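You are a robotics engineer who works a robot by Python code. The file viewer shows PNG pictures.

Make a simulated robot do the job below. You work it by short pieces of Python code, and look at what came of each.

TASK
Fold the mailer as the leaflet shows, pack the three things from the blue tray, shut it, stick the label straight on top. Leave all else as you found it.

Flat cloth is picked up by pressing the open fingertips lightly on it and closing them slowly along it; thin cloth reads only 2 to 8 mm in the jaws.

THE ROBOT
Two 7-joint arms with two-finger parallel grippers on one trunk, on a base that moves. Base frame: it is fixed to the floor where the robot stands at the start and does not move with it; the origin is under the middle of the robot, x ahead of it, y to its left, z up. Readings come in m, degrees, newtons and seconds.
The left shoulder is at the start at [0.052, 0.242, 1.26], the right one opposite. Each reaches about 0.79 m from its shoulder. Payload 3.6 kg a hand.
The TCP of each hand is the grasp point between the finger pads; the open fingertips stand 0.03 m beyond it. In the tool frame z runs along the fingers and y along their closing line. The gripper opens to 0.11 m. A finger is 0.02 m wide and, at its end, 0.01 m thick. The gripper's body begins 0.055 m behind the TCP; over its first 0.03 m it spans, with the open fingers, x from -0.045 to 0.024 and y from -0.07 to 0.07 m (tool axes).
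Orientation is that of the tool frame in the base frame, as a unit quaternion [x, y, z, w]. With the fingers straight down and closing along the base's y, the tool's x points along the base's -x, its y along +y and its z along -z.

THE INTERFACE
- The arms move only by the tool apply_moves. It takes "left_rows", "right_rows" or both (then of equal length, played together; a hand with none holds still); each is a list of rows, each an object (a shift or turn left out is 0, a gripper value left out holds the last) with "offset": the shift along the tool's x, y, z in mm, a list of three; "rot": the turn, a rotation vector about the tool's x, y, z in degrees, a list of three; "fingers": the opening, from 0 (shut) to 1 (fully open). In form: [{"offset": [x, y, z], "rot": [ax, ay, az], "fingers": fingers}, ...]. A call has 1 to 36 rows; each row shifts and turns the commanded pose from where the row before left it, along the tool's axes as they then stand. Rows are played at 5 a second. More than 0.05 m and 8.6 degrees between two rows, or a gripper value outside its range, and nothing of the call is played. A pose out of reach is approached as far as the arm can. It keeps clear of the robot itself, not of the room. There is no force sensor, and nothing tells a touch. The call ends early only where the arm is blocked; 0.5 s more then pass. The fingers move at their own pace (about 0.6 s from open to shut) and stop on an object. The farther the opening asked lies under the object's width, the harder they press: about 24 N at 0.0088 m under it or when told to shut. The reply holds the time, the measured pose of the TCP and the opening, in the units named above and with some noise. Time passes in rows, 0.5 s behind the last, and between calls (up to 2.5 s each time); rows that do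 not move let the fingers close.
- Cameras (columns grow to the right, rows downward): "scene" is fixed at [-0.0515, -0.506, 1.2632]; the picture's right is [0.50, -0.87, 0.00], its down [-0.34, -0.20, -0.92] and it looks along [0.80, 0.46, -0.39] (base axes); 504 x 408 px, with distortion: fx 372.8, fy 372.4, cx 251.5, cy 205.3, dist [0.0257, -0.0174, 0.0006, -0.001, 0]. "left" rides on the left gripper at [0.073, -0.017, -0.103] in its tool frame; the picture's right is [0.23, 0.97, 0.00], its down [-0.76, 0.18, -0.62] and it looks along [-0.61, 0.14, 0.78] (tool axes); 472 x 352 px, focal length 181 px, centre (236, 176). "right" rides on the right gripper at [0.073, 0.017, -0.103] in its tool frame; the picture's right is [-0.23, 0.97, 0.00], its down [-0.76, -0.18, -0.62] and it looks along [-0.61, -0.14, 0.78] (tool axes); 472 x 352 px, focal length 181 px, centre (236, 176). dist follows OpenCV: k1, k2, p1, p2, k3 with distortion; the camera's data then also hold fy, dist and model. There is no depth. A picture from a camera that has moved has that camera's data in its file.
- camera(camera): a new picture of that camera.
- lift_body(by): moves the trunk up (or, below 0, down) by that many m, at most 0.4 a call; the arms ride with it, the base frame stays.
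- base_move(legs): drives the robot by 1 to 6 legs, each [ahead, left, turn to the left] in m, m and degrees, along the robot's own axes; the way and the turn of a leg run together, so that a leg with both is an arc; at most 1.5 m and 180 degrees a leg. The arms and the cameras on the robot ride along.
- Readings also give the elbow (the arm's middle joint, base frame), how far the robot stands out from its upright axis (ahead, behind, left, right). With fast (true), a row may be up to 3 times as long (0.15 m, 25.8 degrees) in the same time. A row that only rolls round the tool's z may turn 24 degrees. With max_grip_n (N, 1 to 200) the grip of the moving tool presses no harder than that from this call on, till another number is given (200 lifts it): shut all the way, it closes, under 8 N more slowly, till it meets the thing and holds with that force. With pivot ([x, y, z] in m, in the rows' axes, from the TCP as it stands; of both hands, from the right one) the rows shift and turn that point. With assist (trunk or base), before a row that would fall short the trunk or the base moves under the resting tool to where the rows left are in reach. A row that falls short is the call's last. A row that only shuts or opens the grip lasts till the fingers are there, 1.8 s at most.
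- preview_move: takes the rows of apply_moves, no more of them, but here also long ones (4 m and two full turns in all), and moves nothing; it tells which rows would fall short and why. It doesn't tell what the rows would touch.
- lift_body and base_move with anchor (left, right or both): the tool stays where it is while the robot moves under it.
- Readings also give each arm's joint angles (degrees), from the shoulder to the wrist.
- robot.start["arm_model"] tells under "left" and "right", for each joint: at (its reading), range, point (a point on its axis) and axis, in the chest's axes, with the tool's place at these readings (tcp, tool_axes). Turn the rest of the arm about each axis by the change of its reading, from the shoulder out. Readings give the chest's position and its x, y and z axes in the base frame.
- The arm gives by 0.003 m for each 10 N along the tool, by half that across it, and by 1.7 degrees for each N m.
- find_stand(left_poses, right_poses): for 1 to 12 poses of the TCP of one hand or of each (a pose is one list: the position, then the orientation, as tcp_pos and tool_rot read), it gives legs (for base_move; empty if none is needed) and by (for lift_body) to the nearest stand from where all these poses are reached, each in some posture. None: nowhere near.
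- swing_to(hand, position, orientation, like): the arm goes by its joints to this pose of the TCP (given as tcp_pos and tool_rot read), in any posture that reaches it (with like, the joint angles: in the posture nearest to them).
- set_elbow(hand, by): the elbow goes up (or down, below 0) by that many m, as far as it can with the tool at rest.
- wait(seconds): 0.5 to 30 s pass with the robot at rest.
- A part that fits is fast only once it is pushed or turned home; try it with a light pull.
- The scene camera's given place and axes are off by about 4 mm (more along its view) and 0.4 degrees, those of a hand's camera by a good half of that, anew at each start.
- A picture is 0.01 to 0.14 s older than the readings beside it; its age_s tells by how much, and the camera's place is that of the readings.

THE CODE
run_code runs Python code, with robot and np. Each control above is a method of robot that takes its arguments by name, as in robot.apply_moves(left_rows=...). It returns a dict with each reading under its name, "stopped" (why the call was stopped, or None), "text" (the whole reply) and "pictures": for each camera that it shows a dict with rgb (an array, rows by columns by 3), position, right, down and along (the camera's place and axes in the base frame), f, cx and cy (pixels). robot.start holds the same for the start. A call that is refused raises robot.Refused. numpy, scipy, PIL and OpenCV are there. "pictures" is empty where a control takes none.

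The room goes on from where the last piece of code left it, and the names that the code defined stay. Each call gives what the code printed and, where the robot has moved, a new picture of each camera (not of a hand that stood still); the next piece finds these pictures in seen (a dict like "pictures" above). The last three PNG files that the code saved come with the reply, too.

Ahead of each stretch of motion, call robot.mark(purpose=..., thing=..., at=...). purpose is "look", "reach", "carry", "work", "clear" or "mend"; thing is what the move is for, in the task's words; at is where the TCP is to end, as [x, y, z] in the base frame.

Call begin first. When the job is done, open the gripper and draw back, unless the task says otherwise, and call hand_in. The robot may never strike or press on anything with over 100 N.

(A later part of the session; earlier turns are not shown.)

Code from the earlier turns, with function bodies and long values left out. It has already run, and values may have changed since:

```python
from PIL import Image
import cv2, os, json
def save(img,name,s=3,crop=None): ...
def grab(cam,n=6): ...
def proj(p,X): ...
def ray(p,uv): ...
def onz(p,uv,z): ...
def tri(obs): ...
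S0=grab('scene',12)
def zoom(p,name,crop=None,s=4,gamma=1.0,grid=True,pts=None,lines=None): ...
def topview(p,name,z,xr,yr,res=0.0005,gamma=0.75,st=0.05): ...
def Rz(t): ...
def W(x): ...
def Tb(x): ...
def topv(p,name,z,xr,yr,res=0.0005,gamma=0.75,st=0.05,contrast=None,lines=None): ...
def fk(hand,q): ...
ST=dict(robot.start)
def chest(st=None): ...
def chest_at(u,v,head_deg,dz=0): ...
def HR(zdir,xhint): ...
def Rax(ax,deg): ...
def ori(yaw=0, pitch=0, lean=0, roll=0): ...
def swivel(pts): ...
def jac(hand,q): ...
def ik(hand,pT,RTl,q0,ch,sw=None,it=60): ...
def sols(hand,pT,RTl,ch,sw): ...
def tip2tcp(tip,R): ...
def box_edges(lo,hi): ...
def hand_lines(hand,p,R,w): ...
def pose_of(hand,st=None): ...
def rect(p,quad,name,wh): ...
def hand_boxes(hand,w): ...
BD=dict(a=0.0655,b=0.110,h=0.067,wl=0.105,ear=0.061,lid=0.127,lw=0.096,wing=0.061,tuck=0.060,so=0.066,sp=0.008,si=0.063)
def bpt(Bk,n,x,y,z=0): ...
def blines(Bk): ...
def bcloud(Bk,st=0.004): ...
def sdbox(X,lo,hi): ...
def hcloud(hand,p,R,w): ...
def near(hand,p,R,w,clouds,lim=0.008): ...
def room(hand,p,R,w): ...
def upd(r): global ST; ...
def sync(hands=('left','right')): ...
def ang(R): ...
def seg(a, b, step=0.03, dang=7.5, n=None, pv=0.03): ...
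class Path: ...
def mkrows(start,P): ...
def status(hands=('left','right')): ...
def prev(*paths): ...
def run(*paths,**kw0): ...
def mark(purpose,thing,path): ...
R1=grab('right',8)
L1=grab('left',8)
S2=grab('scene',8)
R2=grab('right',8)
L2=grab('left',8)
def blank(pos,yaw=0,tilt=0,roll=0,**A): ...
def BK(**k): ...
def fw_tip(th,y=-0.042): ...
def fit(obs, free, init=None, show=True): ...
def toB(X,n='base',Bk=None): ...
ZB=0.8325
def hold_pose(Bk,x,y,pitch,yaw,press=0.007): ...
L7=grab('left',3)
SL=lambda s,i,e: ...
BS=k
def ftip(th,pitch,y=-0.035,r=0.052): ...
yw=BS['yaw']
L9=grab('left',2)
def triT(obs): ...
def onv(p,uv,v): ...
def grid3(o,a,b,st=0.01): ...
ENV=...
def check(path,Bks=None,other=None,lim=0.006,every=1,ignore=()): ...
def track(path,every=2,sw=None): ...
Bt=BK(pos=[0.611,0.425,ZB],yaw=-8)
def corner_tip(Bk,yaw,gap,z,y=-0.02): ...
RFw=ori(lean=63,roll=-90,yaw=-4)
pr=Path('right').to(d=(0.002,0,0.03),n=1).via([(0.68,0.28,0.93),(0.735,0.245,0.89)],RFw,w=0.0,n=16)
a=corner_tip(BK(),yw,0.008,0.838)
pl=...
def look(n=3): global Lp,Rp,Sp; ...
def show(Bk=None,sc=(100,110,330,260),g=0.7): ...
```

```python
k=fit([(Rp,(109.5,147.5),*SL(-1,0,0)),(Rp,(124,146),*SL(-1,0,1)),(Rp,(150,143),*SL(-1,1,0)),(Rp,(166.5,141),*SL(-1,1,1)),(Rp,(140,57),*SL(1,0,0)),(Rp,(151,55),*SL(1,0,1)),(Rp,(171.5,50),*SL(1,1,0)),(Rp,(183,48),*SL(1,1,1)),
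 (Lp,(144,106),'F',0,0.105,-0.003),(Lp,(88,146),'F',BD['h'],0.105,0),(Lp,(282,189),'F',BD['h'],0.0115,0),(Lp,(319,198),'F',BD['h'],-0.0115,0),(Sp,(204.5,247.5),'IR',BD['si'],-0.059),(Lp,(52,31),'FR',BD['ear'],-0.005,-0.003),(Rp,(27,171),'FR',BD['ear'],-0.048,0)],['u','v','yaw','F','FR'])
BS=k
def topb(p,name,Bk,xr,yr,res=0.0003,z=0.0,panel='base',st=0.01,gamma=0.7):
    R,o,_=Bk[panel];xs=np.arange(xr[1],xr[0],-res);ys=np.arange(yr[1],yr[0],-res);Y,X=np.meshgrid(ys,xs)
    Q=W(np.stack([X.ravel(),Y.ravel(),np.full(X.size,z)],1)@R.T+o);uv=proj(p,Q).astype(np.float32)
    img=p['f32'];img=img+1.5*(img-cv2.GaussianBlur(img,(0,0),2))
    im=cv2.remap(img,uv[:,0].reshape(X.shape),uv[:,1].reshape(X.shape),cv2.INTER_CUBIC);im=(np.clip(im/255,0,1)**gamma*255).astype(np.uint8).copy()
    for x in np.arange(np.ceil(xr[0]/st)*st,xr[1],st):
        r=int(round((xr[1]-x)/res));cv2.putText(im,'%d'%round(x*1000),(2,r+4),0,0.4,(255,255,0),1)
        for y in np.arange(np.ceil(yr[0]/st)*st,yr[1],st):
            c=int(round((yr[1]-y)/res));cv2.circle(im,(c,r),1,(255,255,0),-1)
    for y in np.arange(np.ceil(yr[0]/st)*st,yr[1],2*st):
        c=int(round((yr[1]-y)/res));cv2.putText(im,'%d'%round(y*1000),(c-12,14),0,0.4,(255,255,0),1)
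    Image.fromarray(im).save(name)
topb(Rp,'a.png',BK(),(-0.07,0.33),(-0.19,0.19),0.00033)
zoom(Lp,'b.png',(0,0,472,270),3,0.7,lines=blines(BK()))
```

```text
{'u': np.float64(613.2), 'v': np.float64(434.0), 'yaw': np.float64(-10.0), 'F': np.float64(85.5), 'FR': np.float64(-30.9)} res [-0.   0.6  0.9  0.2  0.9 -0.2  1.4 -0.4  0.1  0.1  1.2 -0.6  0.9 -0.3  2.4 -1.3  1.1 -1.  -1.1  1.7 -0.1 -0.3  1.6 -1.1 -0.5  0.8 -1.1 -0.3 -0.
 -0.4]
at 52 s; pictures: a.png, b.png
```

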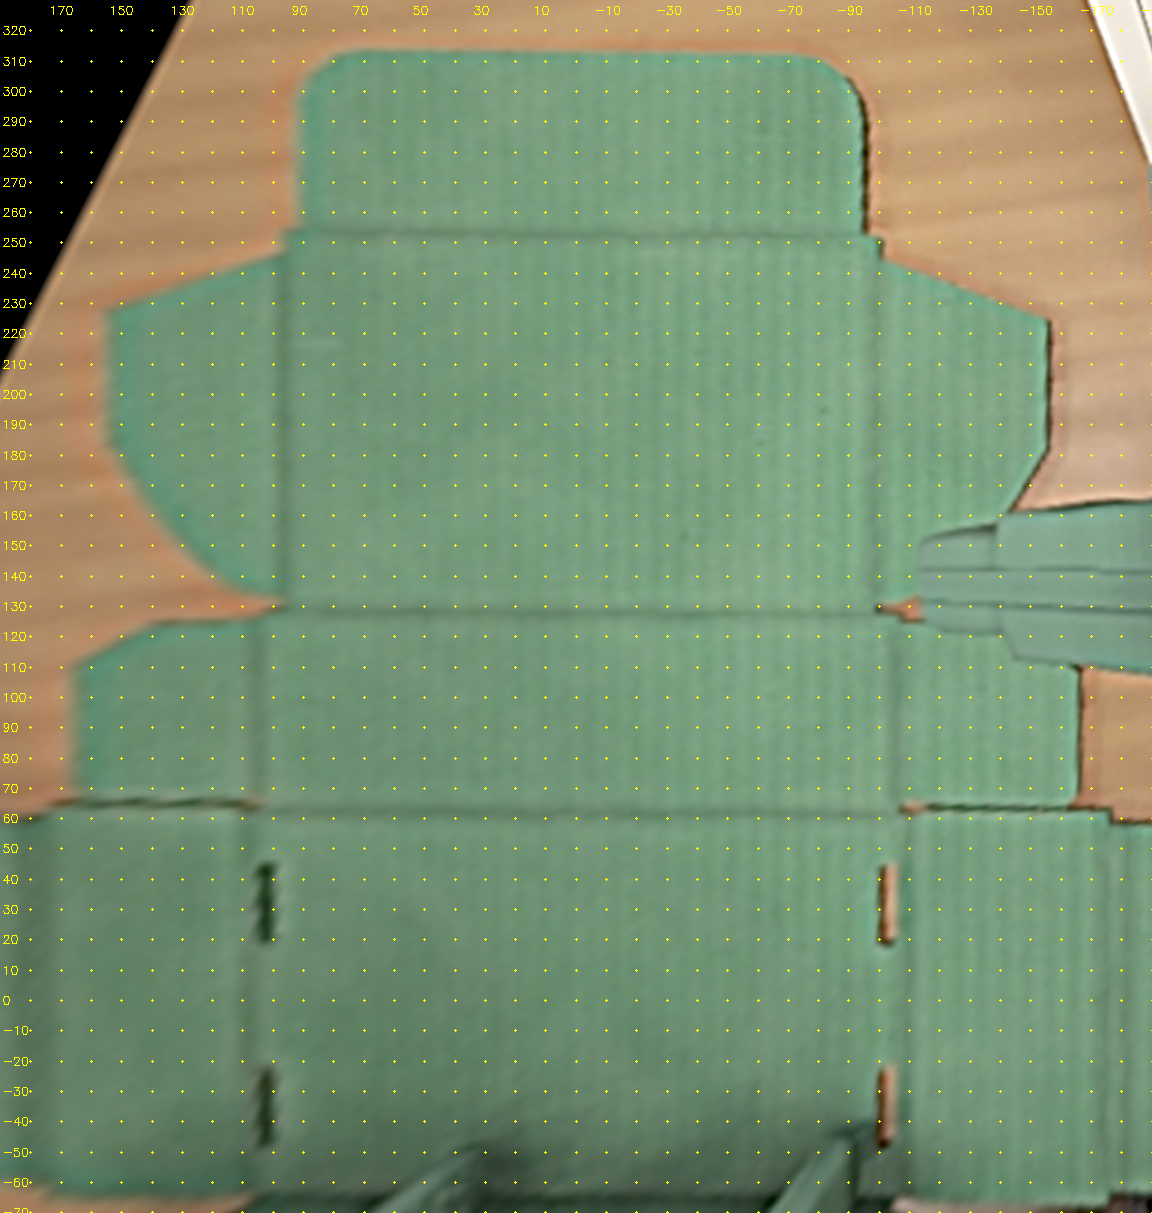

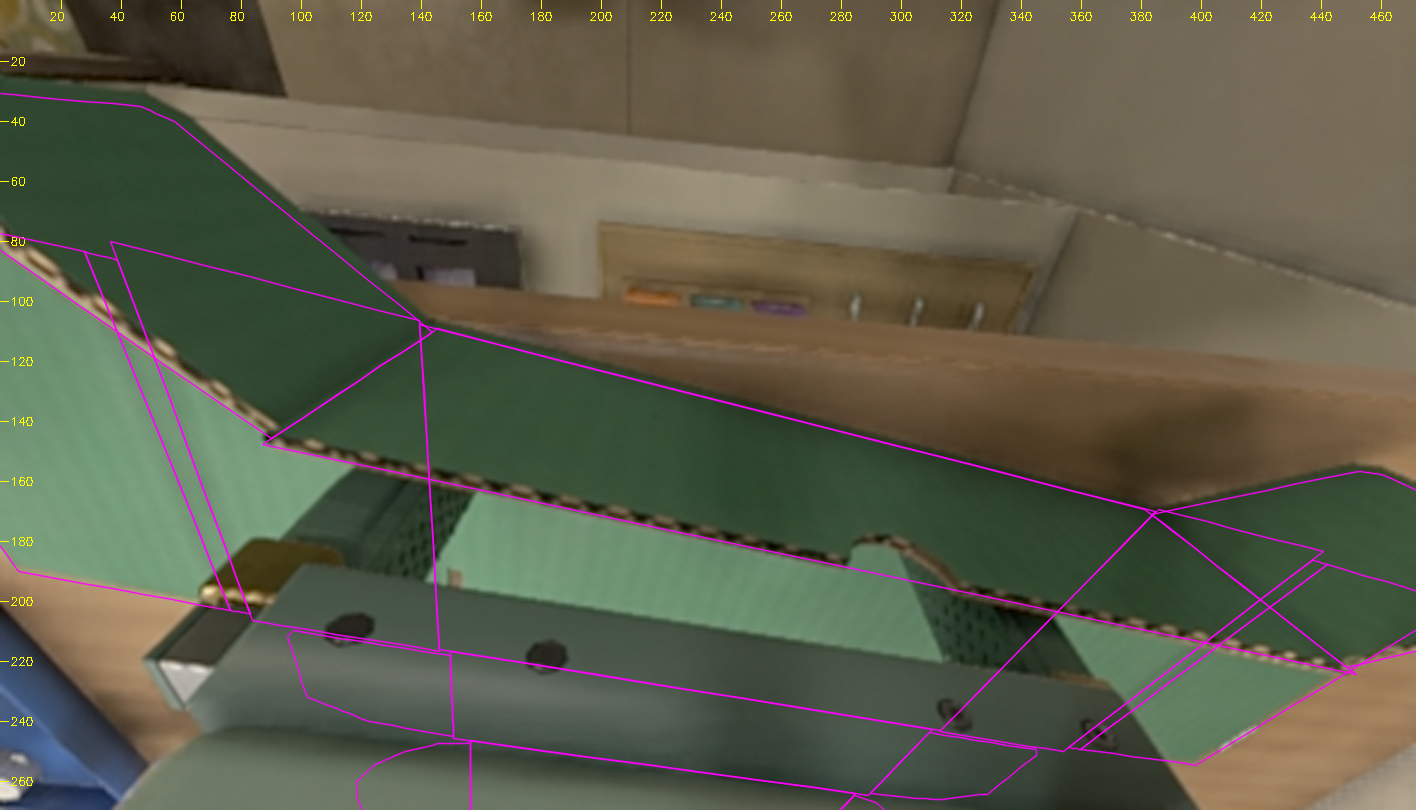

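```python
BD.update(lid=0.124)
import inspect
_old=blank
def blank(pos,yaw=0,tilt=0,roll=0,**A):
    out=_old(pos,yaw,tilt,roll,**A)
    R,p,_=out['tuck'];out['tuck']=(R,p,np.array([(0,-.093),(.046,-.093),(.056,-.088),(.06,-.078),(.06,.078),(.056,.088),(.046,.093),(0,.093)]))
    for m,s in (('L',1),('R',-1)):
        R,p,_=out['W'+m];out['W'+m]=(R,p,np.array([(x,-s*y) for x,y in [(0,0.003),(0.015,0.007),(0.03,0.018),(0.046,0.036),(0.058,0.056),(0.058,0.097),(0,0.116)]]))
    return out
pl=Path('left');t0=pl.tip.copy()
Rr=ori(yaw=-6);t1=t0+[-0.031,-0.002,-0.0005]
pl.to(t1,Rr,n=5)
edge=t1+0.01*Rr[:,0];print('near edge',edge)
for pt,dz in ((6,-0.004),(12,-0.005),(18,-0.006),(24,-0.0065)):
    R=ori(yaw=-6,pitch=pt);pl.to(edge+[0,0,dz]-0.01*R[:,0],R,n=1)
pl.hold(1)
track(pl);mark('work','mailer back wall',pl)
run(pl)
look()
def rocked(u,v,yaw,phi,**k):
    B=dict(BS);B.update(k);c=np.array([u,v,ZB]);e=np.array([0.531,v,0.8295]);Rr=Rax([0,1,0],-phi)
    B.update(pos=[0,0,0],yaw=yaw);out=blank(**B)
    return {n:(Rr@R,Rr@(p+c-e)+e,P) for n,(R,p,P) in out.items()}
show(rocked(0.581,0.435,-8,15))
```

```text
near edge [0.5153 0.4115 0.8355]
left ik err 0.000 min [  45.   13.  -60.   83.   66. -129.   63.] max [  59.   28.  -58.  111.   96. -101.   74.] end [  45.   28.  -58.  111.   66. -101.   63.] elbow vmax 0.579 zmin 0.981
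left tip [0.5241 0.4109 0.8366] err mm [-0.2  0.3  3.5] rot [ 0.2 -0.4 -0.3] w 0.1103 q [  44   27  -56  111   66 -103   62] elb [0.198 0.575 0.977] sw 53
at 54 s; pictures: scene, left, a.png, b.png, c.png
```

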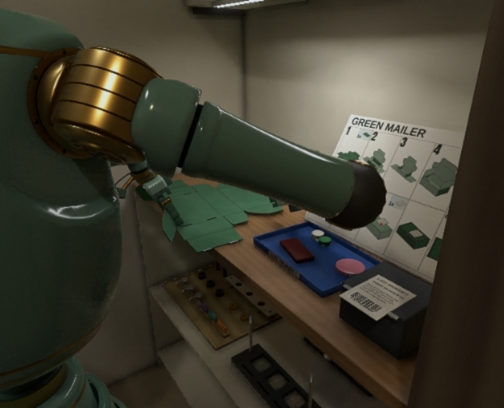

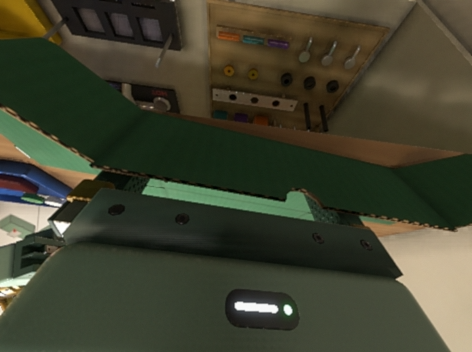

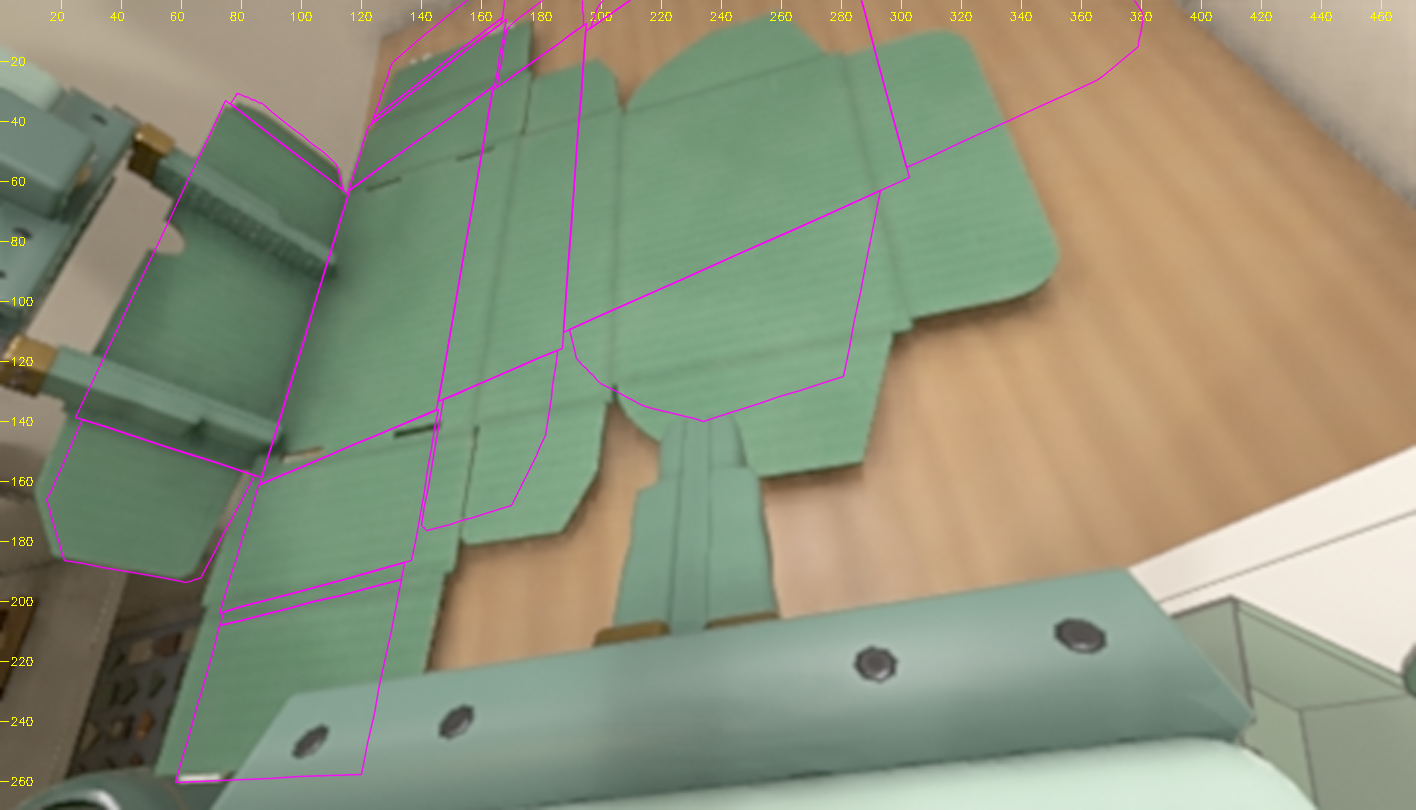

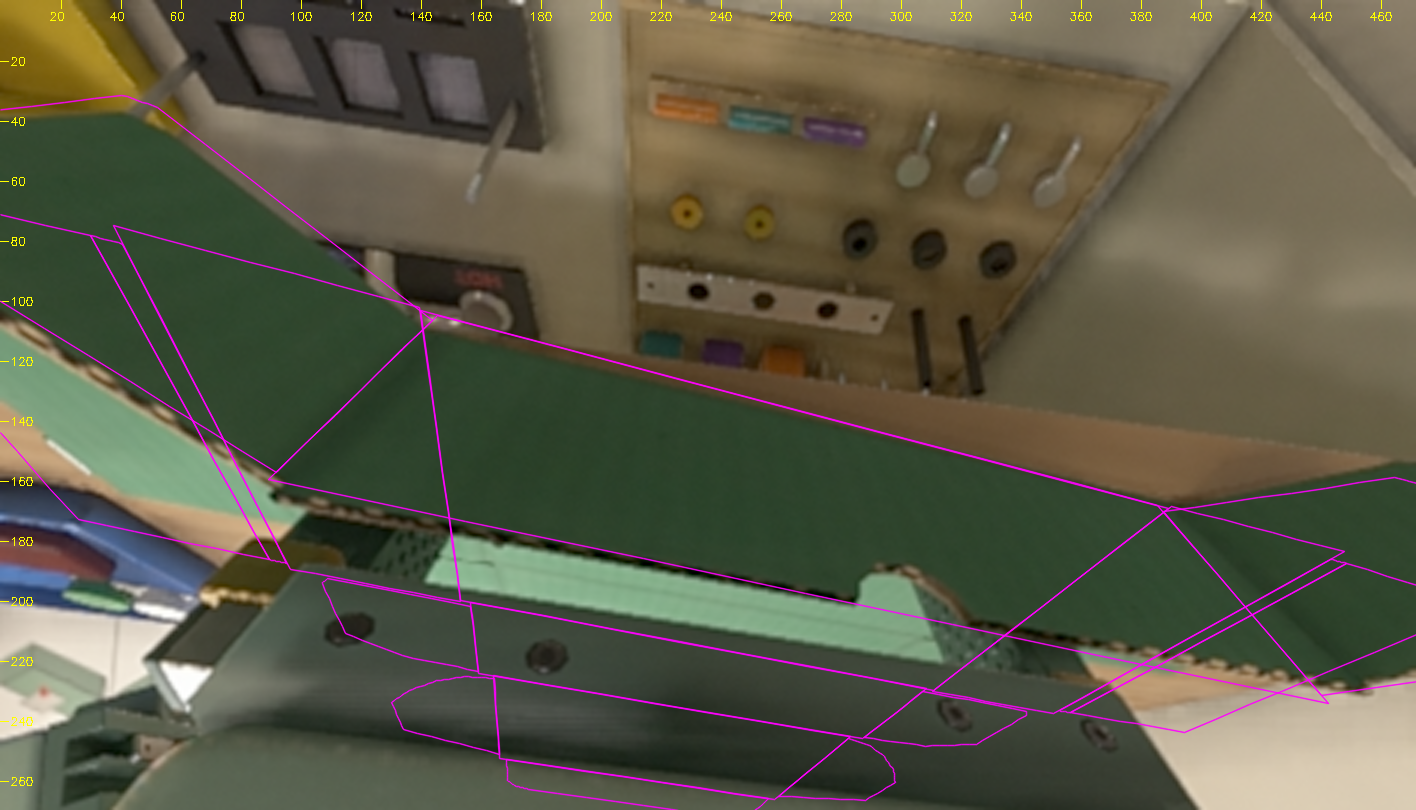

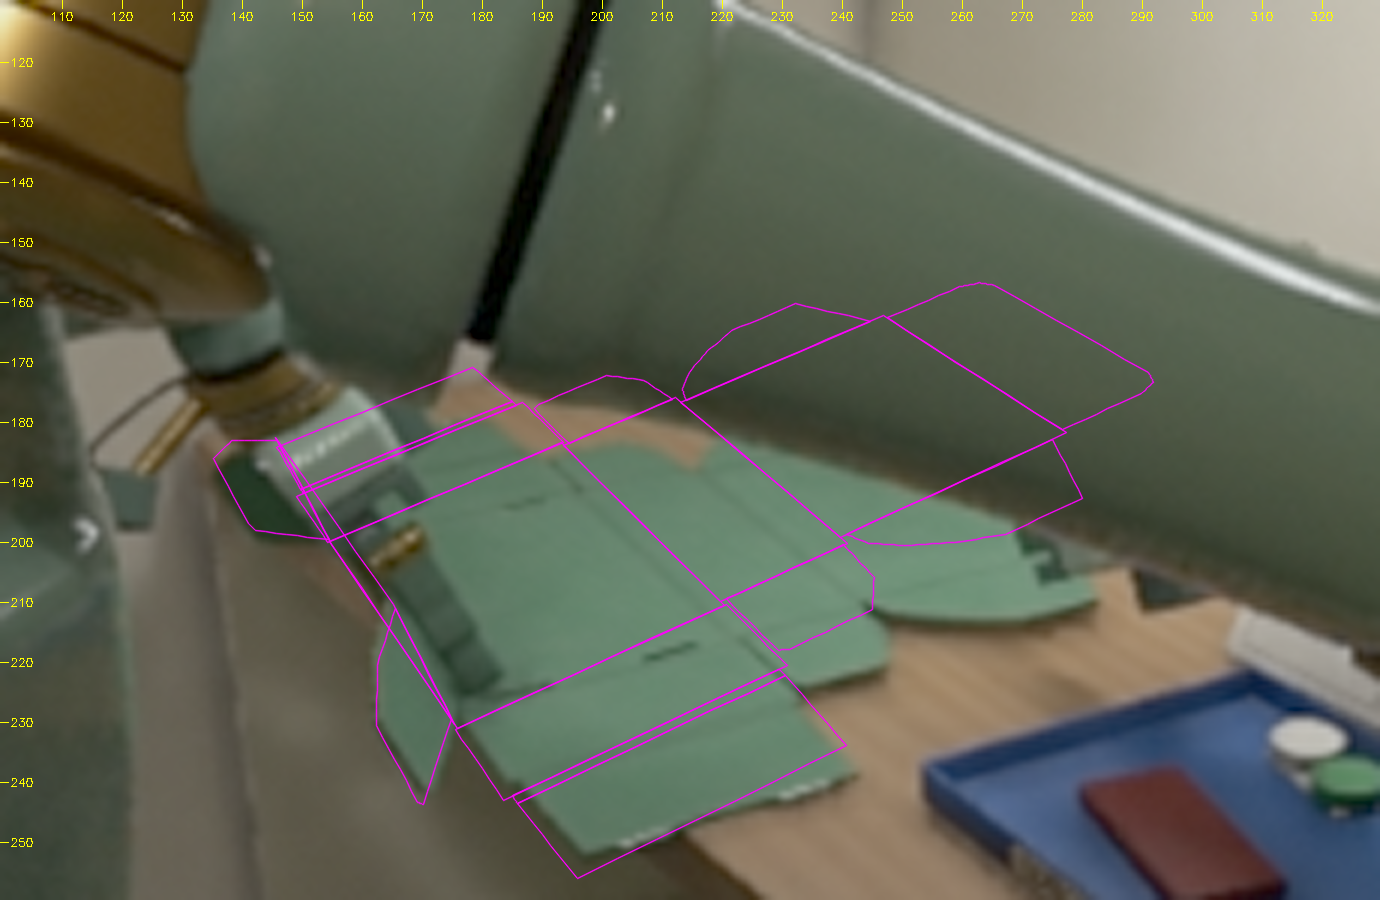

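```python
k=fit([(Rp,(93.5,151.5),*SL(-1,0,0)),(Rp,(107,150),*SL(-1,0,1)),(Rp,(131,144.5),*SL(-1,1,0)),(Rp,(146,142),*SL(-1,1,1)),(Rp,(122,63),*SL(1,0,0)),(Rp,(133,60),*SL(1,0,1)),(Rp,(152,53),*SL(1,1,0)),(Rp,(163.5,49.5),*SL(1,1,1)),
 (Rp,(303,106),'lid',BD['lid'],-0.095),(Rp,(287,153.5),'WR',0.058,0.097),(Rp,(204.5,129),'lid',0,-0.0975),
 (Lp,(146,113),'F',0,0.105,-0.003),(Lp,(90,166),'F',BD['h'],0.105,0),(Lp,(286,200),'F',BD['h'],0.0115,0),(Lp,(323,208),'F',BD['h'],-0.0115,0),(Lp,(390,168),'F',0,-0.105,-0.003),(Sp,(197,251.5),'IR',BD['si'],-0.059),(Sp,(242.5,238.5),'IR',BD['si'],0.059),(Sp,(282.5,209.5),'WR',0.058,0.097)],['u','v','z','yaw','tilt','roll','F','B'],dict(pos=[0.585,0.435,0.835],tilt=3))
Bk=blank(**k)
print('crease',bpt(Bk,'F',0,0.105),bpt(Bk,'F',0,-0.105),'left ear',bpt(Bk,'FL',0.056,0.003),'wing',bpt(Bk,'WR',0.058,0.097))
for p_,uv in ((L9,(240,34.5)),(L9,(100,37.5)),(L2,(100,45.5)),(L2,(350,113)),(L7,(100,99)),(L7,(400,162))): print(Tb(onz(p_,uv,0.8295)))
zoom(Lp,'b.png',(0,0,472,270),3,0.6,lines=blines(Bk)+[W([(0.531,0.3,0.8295),(0.531,0.7,0.8295)])])
```

```text
{'u': np.float64(580.7), 'v': np.float64(437.7), 'z': np.float64(834.7), 'yaw': np.float64(-7.6), 'tilt': np.float64(2.2), 'roll': np.float64(0.2), 'F': np.float64(68.8), 'B': np.float64(-0.5)} res [-0.8  0.7  0.2 -0.6  0.8 -0.   1.9 -0.7  0.9 -1.1  1.3 -1.6  1.5 -0.6  2.3 -0.9  0.7 -0.   1.2  0.3 -0.  -2.  -0.8 -5.  -0.7  0.1 -0.9  0.7  1.1
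 -0.4  0.6 -2.4 -1.7 -0.  -0.8 -0.1 -1.2  0.6]
crease [0.503  0.3422 0.8319] [0.5308 0.5504 0.8325] left ear [0.5105 0.602  0.8243] wing [0.785  0.2535 0.8415]
[0.5309 0.5077 0.8295]
[0.5306 0.3751 0.8295]
[0.5292 0.3831 0.8295]
[0.5323 0.6712 0.8295]
[0.5389 0.3039 0.8295]
[0.5306 0.7355 0.8295]
at 54 s; pictures: b.png
```

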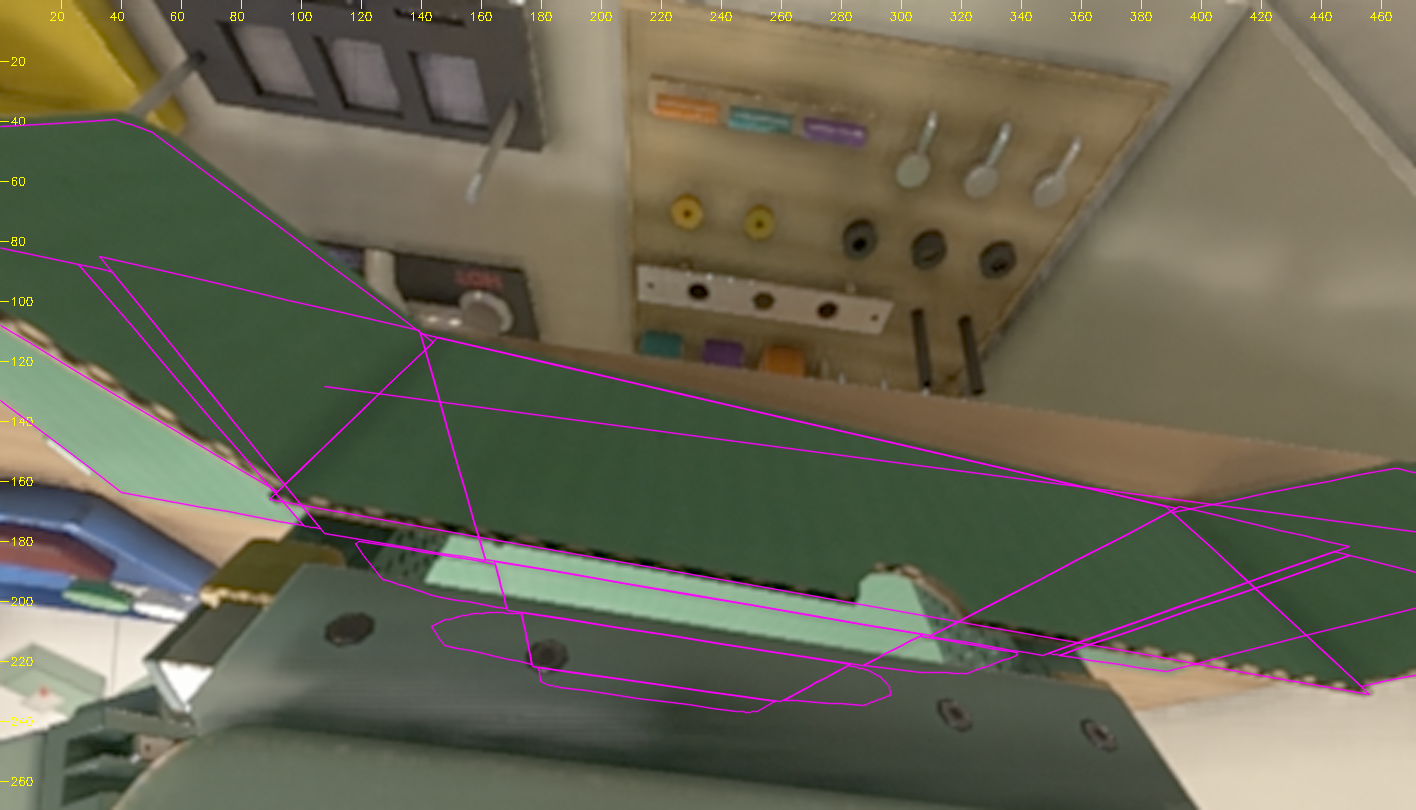

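```python
pl=Path('left').to(d=(-0.004,0,0.002),R=ori(yaw=-6,pitch=21),n=1).to(d=(-0.012,0,-0.001),n=3).to(d=(0,0,-0.0055),n=3).hold(1)
mark('work','mailer back wall',pl)
run(pl);look()
show(rocked(0.566,0.437,-7,14))
```

```text
left tip [0.5071 0.4117 0.8296] err mm [-1.3  1.1  1. ] rot [ 0.3 -0.1  0.3] w 0.1102 q [  44   28  -57  112   69 -107   65] elb [0.194 0.578 0.979] sw 53
at 55 s; pictures: scene, left, a.png, b.png, c.png
```

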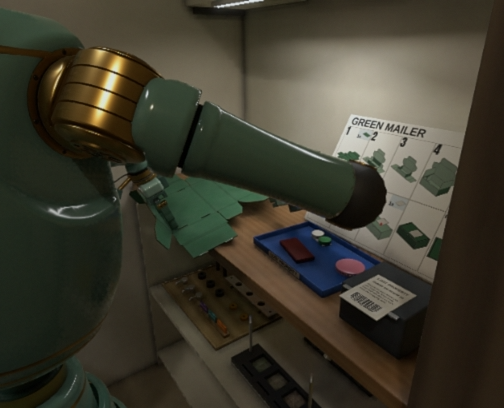

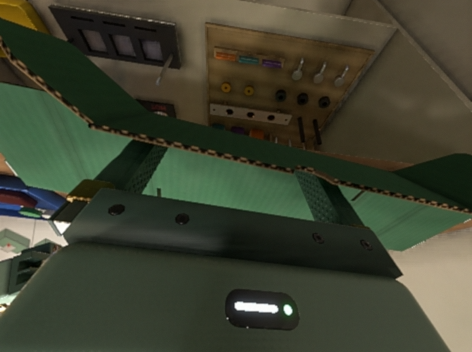

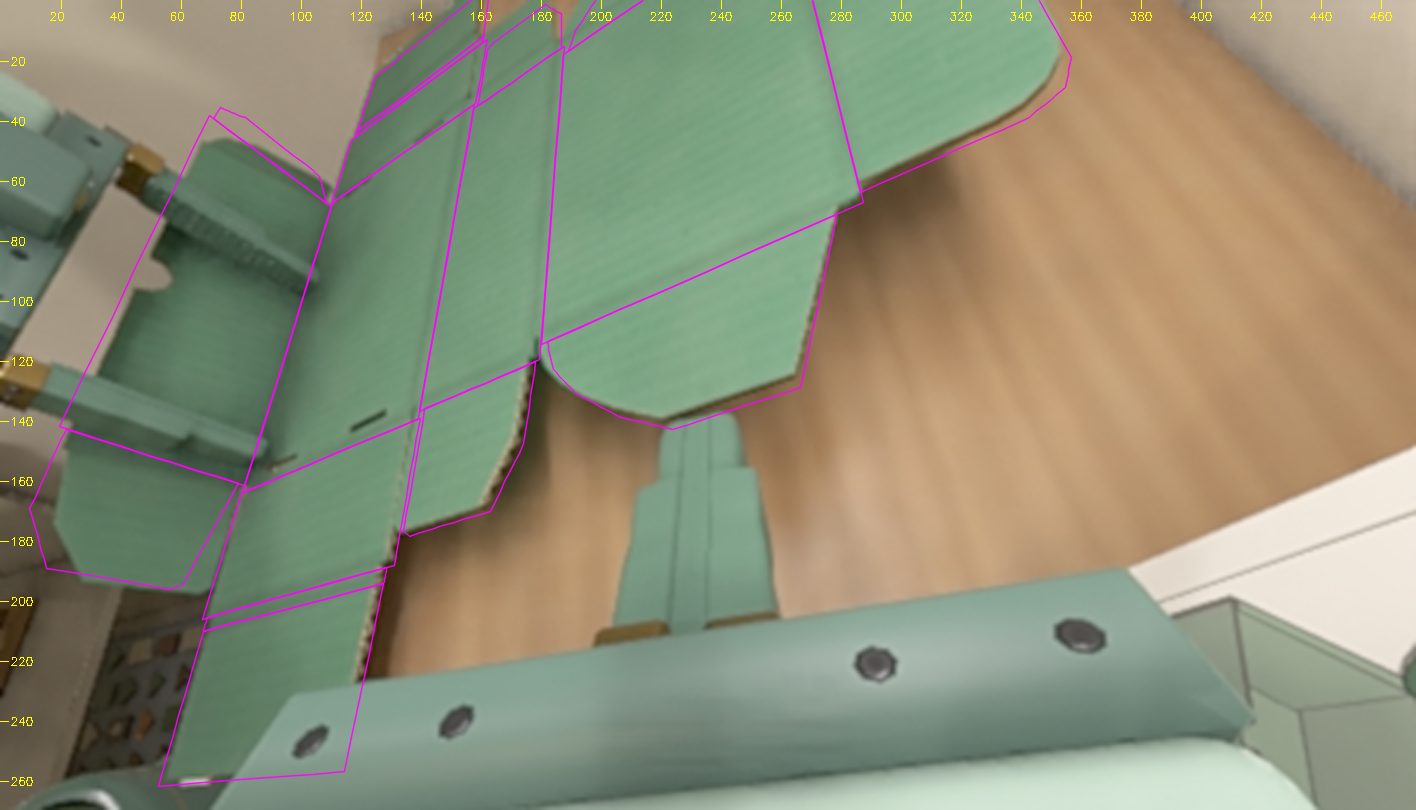

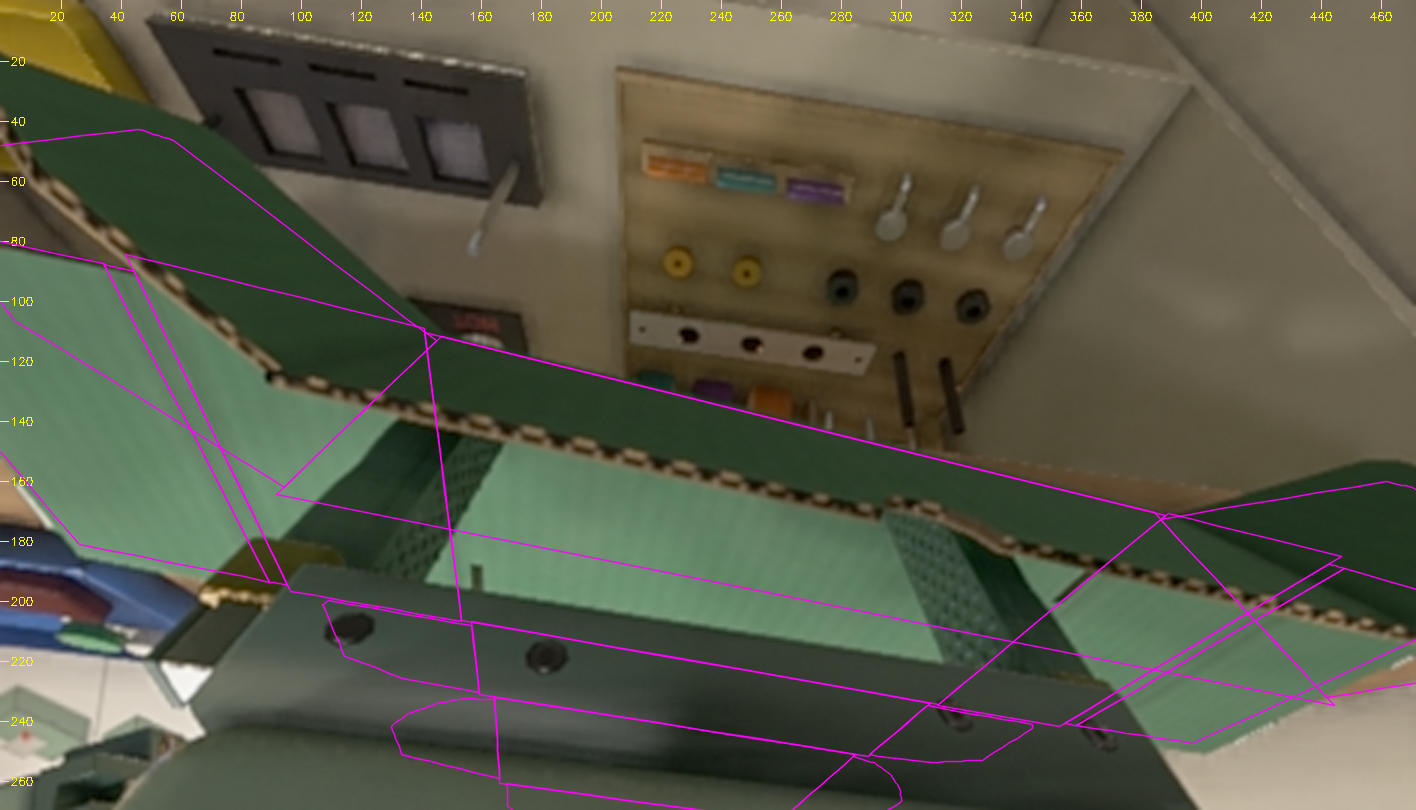

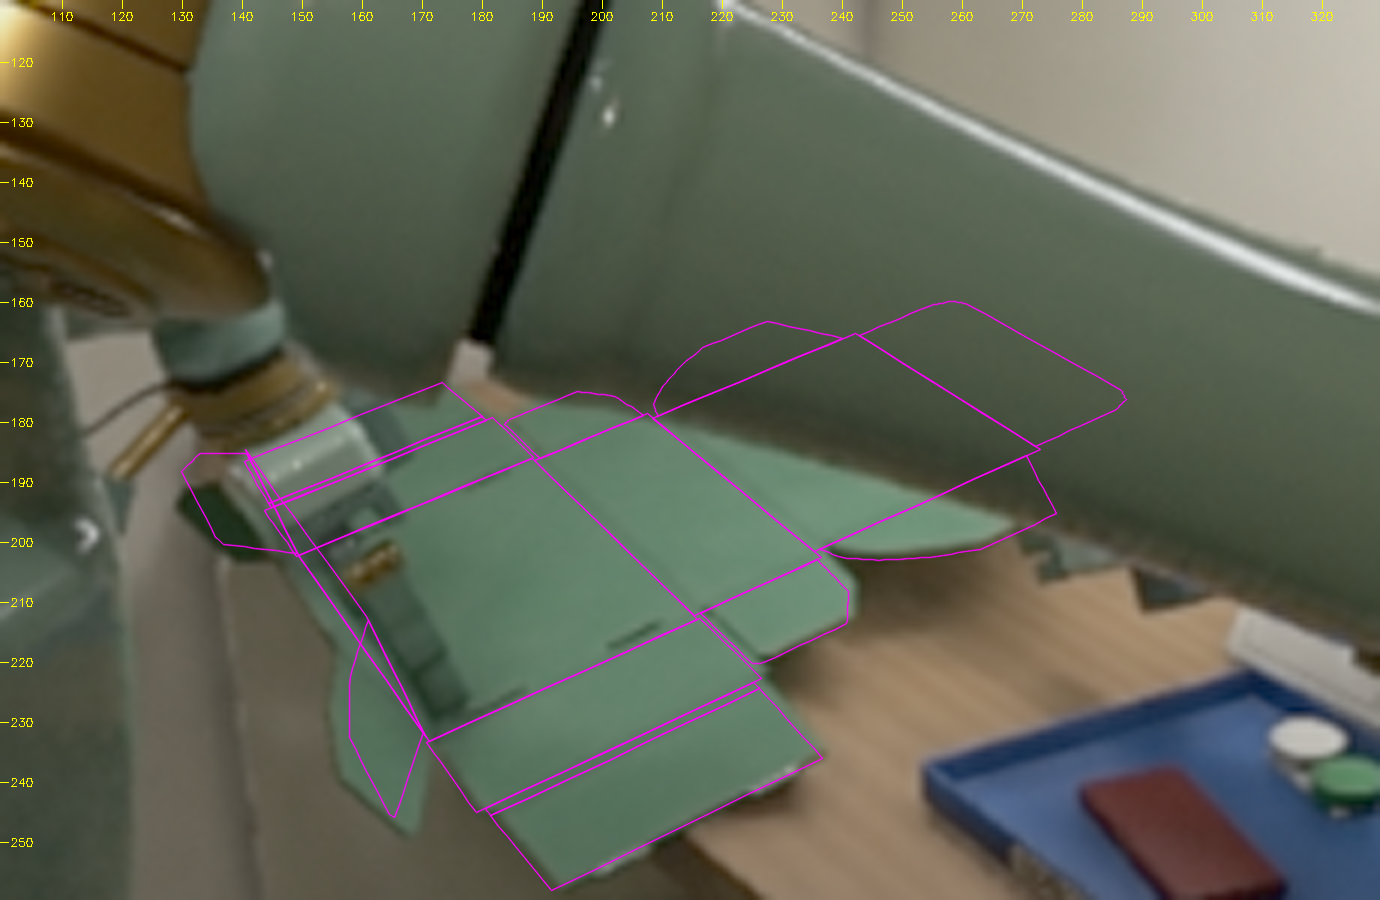

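```python
k=fit([(Rp,(90,155),*SL(-1,0,0)),(Rp,(98.5,151.5),*SL(-1,0,1)),(Rp,(117,142.5),*SL(-1,1,0)),(Rp,(128,137),*SL(-1,1,1)),(Rp,(286,61),'lid',BD['lid'],-0.095),(Rp,(264.5,124),'WR',0.058,0.097),(Rp,(179.5,112),'lid',0,-0.0975),(Rp,(186,15),'lid',0,0.0975),(Rp,(132,177),'BR',0.058,0.003),
 (Lp,(146,110),'F',0,0.105,-0.003),(Lp,(90,126),'F',BD['h'],0.105,0),(Lp,(293,172),'F',BD['h'],0.0115,0),(Lp,(333,183),'F',BD['h'],-0.0115,0),(Lp,(390,171),'F',0,-0.105,-0.003),(Sp,(192,257),'IR',BD['si'],-0.059),(Sp,(236,236),'IR',BD['si'],0.059)],['u','v','z','yaw','tilt','roll','F','B'],dict(pos=[0.565,0.437,0.84],tilt=14,F=70))
Bk=blank(**k);KR=k
def RF(pitch,yaw): return ori(lean=90-pitch,roll=-90,yaw=yaw)
Bf=blank([0.566,0.437,ZB],yaw=k['yaw'])
t=bpt(Bf,'B',0.079,-0.083);t[2]=0.8295+0.0035+0.01*np.cos(np.radians(24));print(t)
R=RF(24,k['yaw']+7)
pr=Path('right').via([t-0.085*R[:,2]+[0,0,0.0],t-0.04*R[:,2]+[0,0,-0.008],t],R,step=0.015)
pr=Path('right').via([t+[0.004,-0.09,0.012],t+[0,-0.05,0.0],t],R,step=0.02)
check(pr,Bk,lim=0.012);track(pr);prev(pr)
print(near('right',*pr.cur,ENV,0.03))
```

```text
{'u': np.float64(564.6), 'v': np.float64(439.0), 'z': np.float64(842.9), 'yaw': np.float64(-7.4), 'tilt': np.float64(14.8), 'roll': np.float64(2.1), 'F': np.float64(68.8), 'B': np.float64(-0.6)} res [-1.6  0.9  0.1 -0.3 -0.1  0.3  1.5  0.1  0.2 -0.4  1.   1.  -0.9 -0.5  0.4 -1.   0.7 -1.5  3.9 -1.1 -1.  -0.1 -0.2  1.1  1.1 -0.3 -1.7 -1.3 -0.8
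  0.6  0.1 -1. ]
[0.6977 0.3363 0.8421]
right 7 {('tipp', 'WR'): (10.5, 0), ('tipm', 'WR'): (11.2, 0), 'table': (3, 5), 'wall': (412, 6), ('back', 'tray'): (0.4, 2), ('finp', 'WR'): (-1.5, 6), ('finm', 'WR'): (1.3, 6), ('body', 'WR'): (-6.5, 6), ('finm', 'B'): (10.4, 6), ('finm', 'BR'): (9.4, 6), ('body', 'BR'): (7.3, 6)}
right ik err 0.000 min [ 57.  34. -81.  71. -58.  28. -93.] max [ 62.  49. -74.  83. -45.  32. -82.] end [ 62.  34. -81.  71. -45.  28. -93.] elbow vmax -0.092 zmin 1.043
right 7 every row is in reach
[('wrist', 'tray', np.float64(26.9))]
at 55 s; pictures: scene
```

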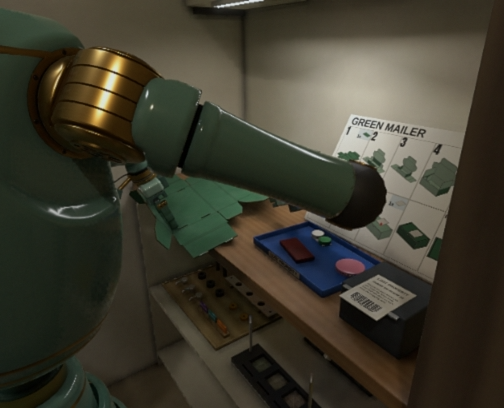

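```python
t=bpt(Bf,'B',0.080,-0.096);t[2]=0.8295+0.003+0.01*np.cos(np.radians(23))
R=RF(23,KR['yaw']+3)
pr=Path('right').via([t-0.085*R[:,2]+[0.003,0,0.0],t-0.05*R[:,2],t],R,step=0.02).hold(1)
check(pr,blank(**KR),lim=0.008)
mark('reach','mailer back wall',pr)
run(pr);look();show(blank(**KR))
```

```text
right 8 {'table': (3, 6), 'wall': (424, 6), ('tipp', 'WR'): (6.5, 4), ('finp', 'WR'): (5.3, 4), ('finm', 'WR'): (8.0, 5)}
right tip [0.6959 0.3214 0.8412] err mm [-1.2 -1.9 -0.6] rot [0.2 0.  0.1] w 0.0 q [ 55  36 -72  76 -58  25 -83] elb [ 0.539 -0.113  1.024] sw -76
at 57 s; pictures: scene, right, a.png, b.png, c.png
```

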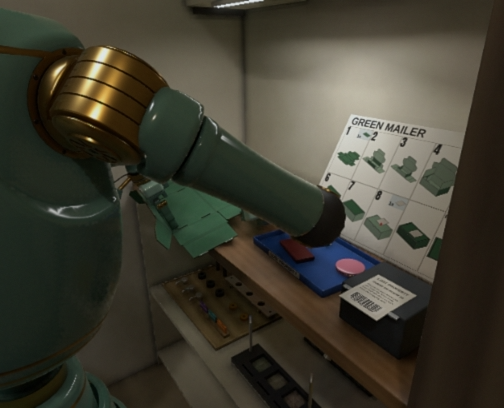

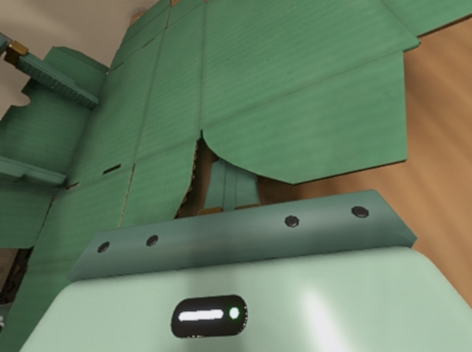

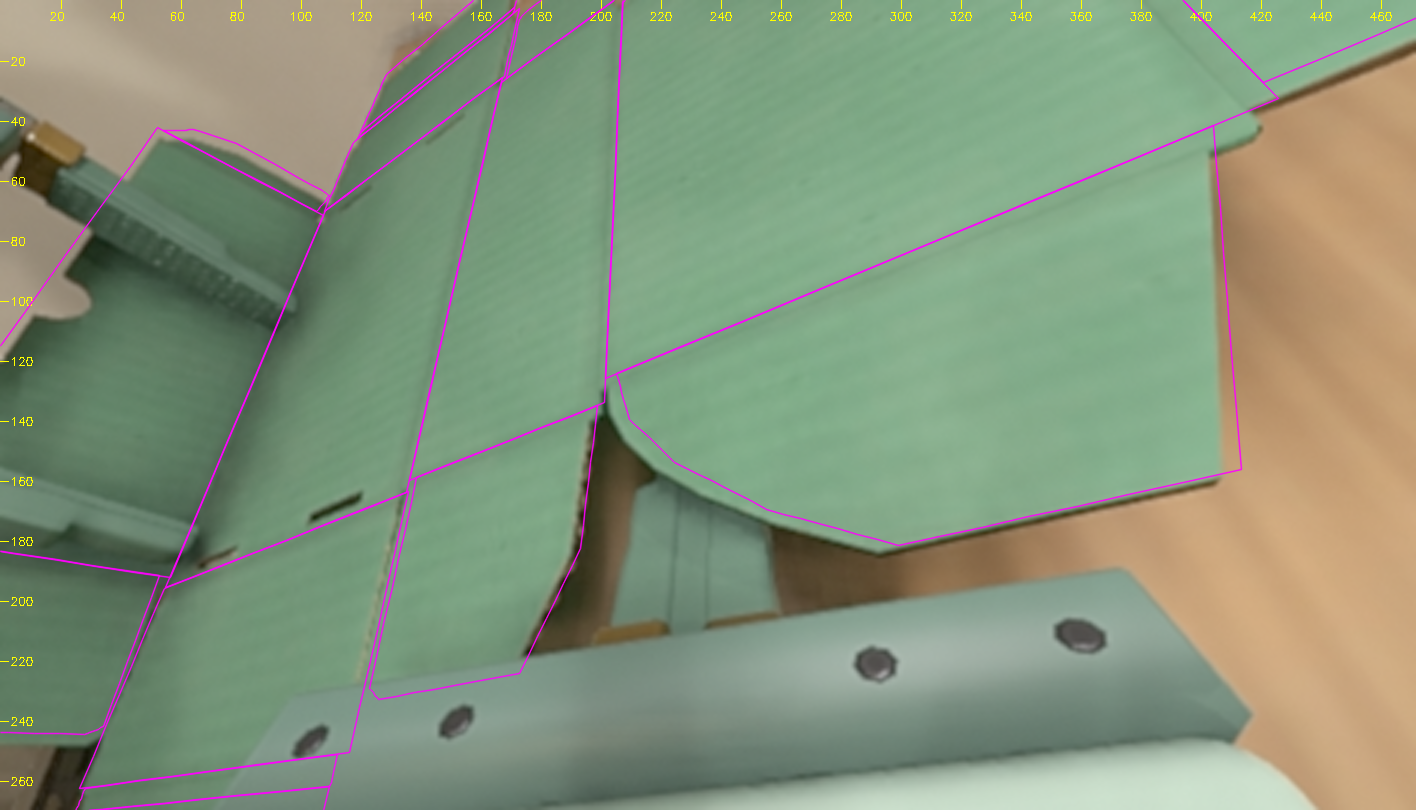

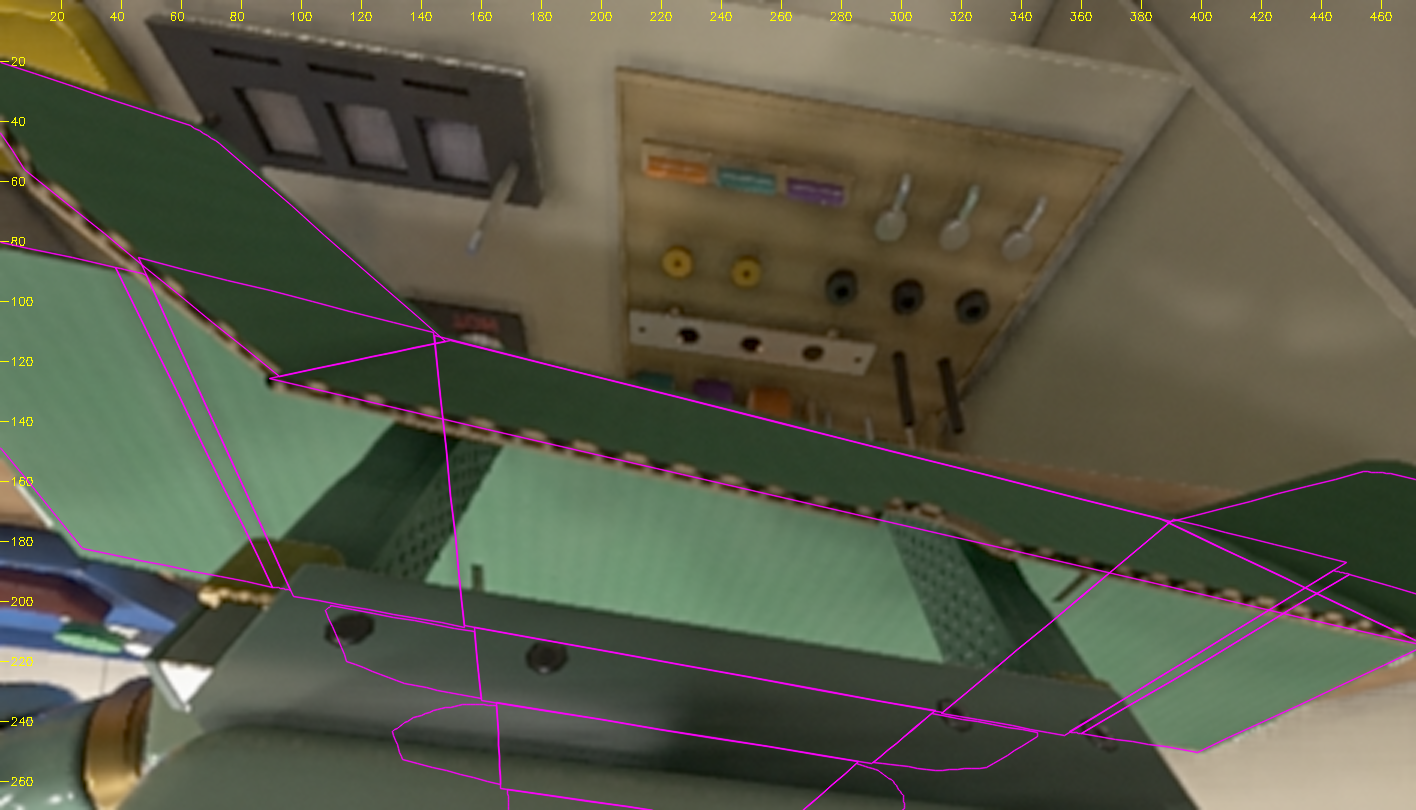

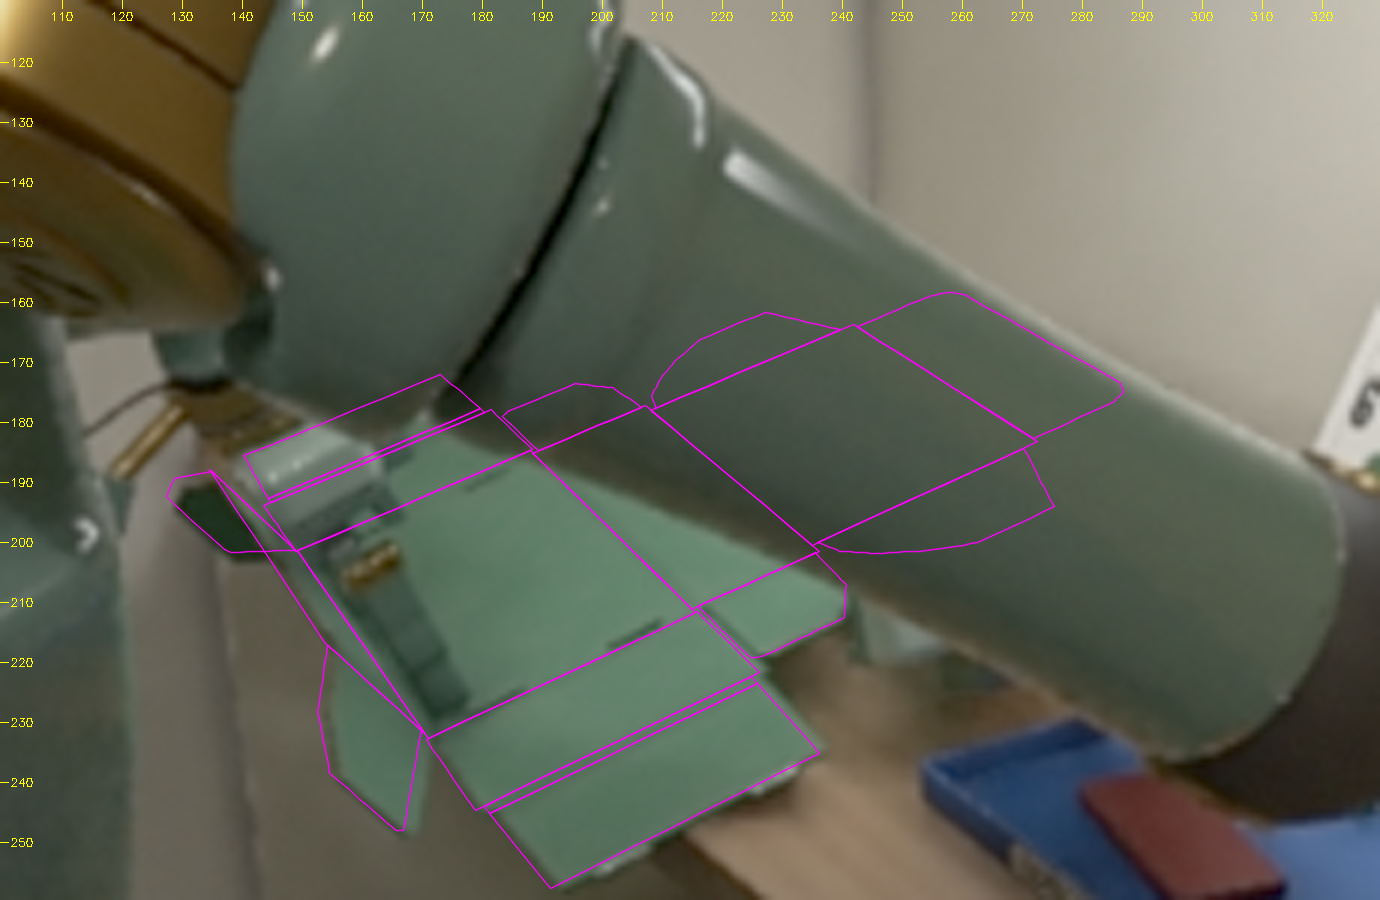

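```python
BS.update(pos=[0.566,0.439,ZB],yaw=-7.4,F=69);BS.pop('tilt',None)
t1,Rh=hold_pose(BK(),-BD['a']+0.036,0.0,26,-7.4,press=0.0075)
print(t1)
pl=Path('left').to(d=(0.002,0.003,0.014),n=2).to(t1+[0,0,0.016],Rh,n=2).to(t1,n=2).hold(1).to(d=(0.055,-0.007,0),n=8).hold(1)
pr=Path('right').hold(7).to(d=(0.041,-0.005,0),n=8)
track(pr);check(pr,None,pl)
mark('work','mailer back wall',pl)
run(pl,pr);look()
BS.update(pos=[0.605,0.434,ZB]);show(BK(B=25))
```

```text
[0.5377 0.4427 0.8299]
right ik err 0.000 min [ 55.  33. -72.  64. -59.  25. -94.] max [ 58.  36. -72.  76. -52.  33. -82.] end [ 58.  33. -72.  64. -52.  33. -94.] elbow vmax -0.091 zmin 1.024
right 15 {'table': (3, 0), 'wall': (424, 0)}
left tip [0.5888 0.4363 0.8377] err mm [-4.   0.6  7.8] rot [0.1 0.  0. ] w 0.11 q [ 49  22 -53  95  66 -95  49] elb [0.232 0.565 0.982] sw 51
right tip [0.7383 0.3176 0.8427] err mm [ 0.2 -0.7  1. ] rot [ 0.1 -0.1 -0.1] w 0.0 q [ 56  32 -68  64 -57  35 -92] elb [ 0.544 -0.093  1.024] sw -73
at 61 s; pictures: scene, right, left, a.png, b.png, c.png
```

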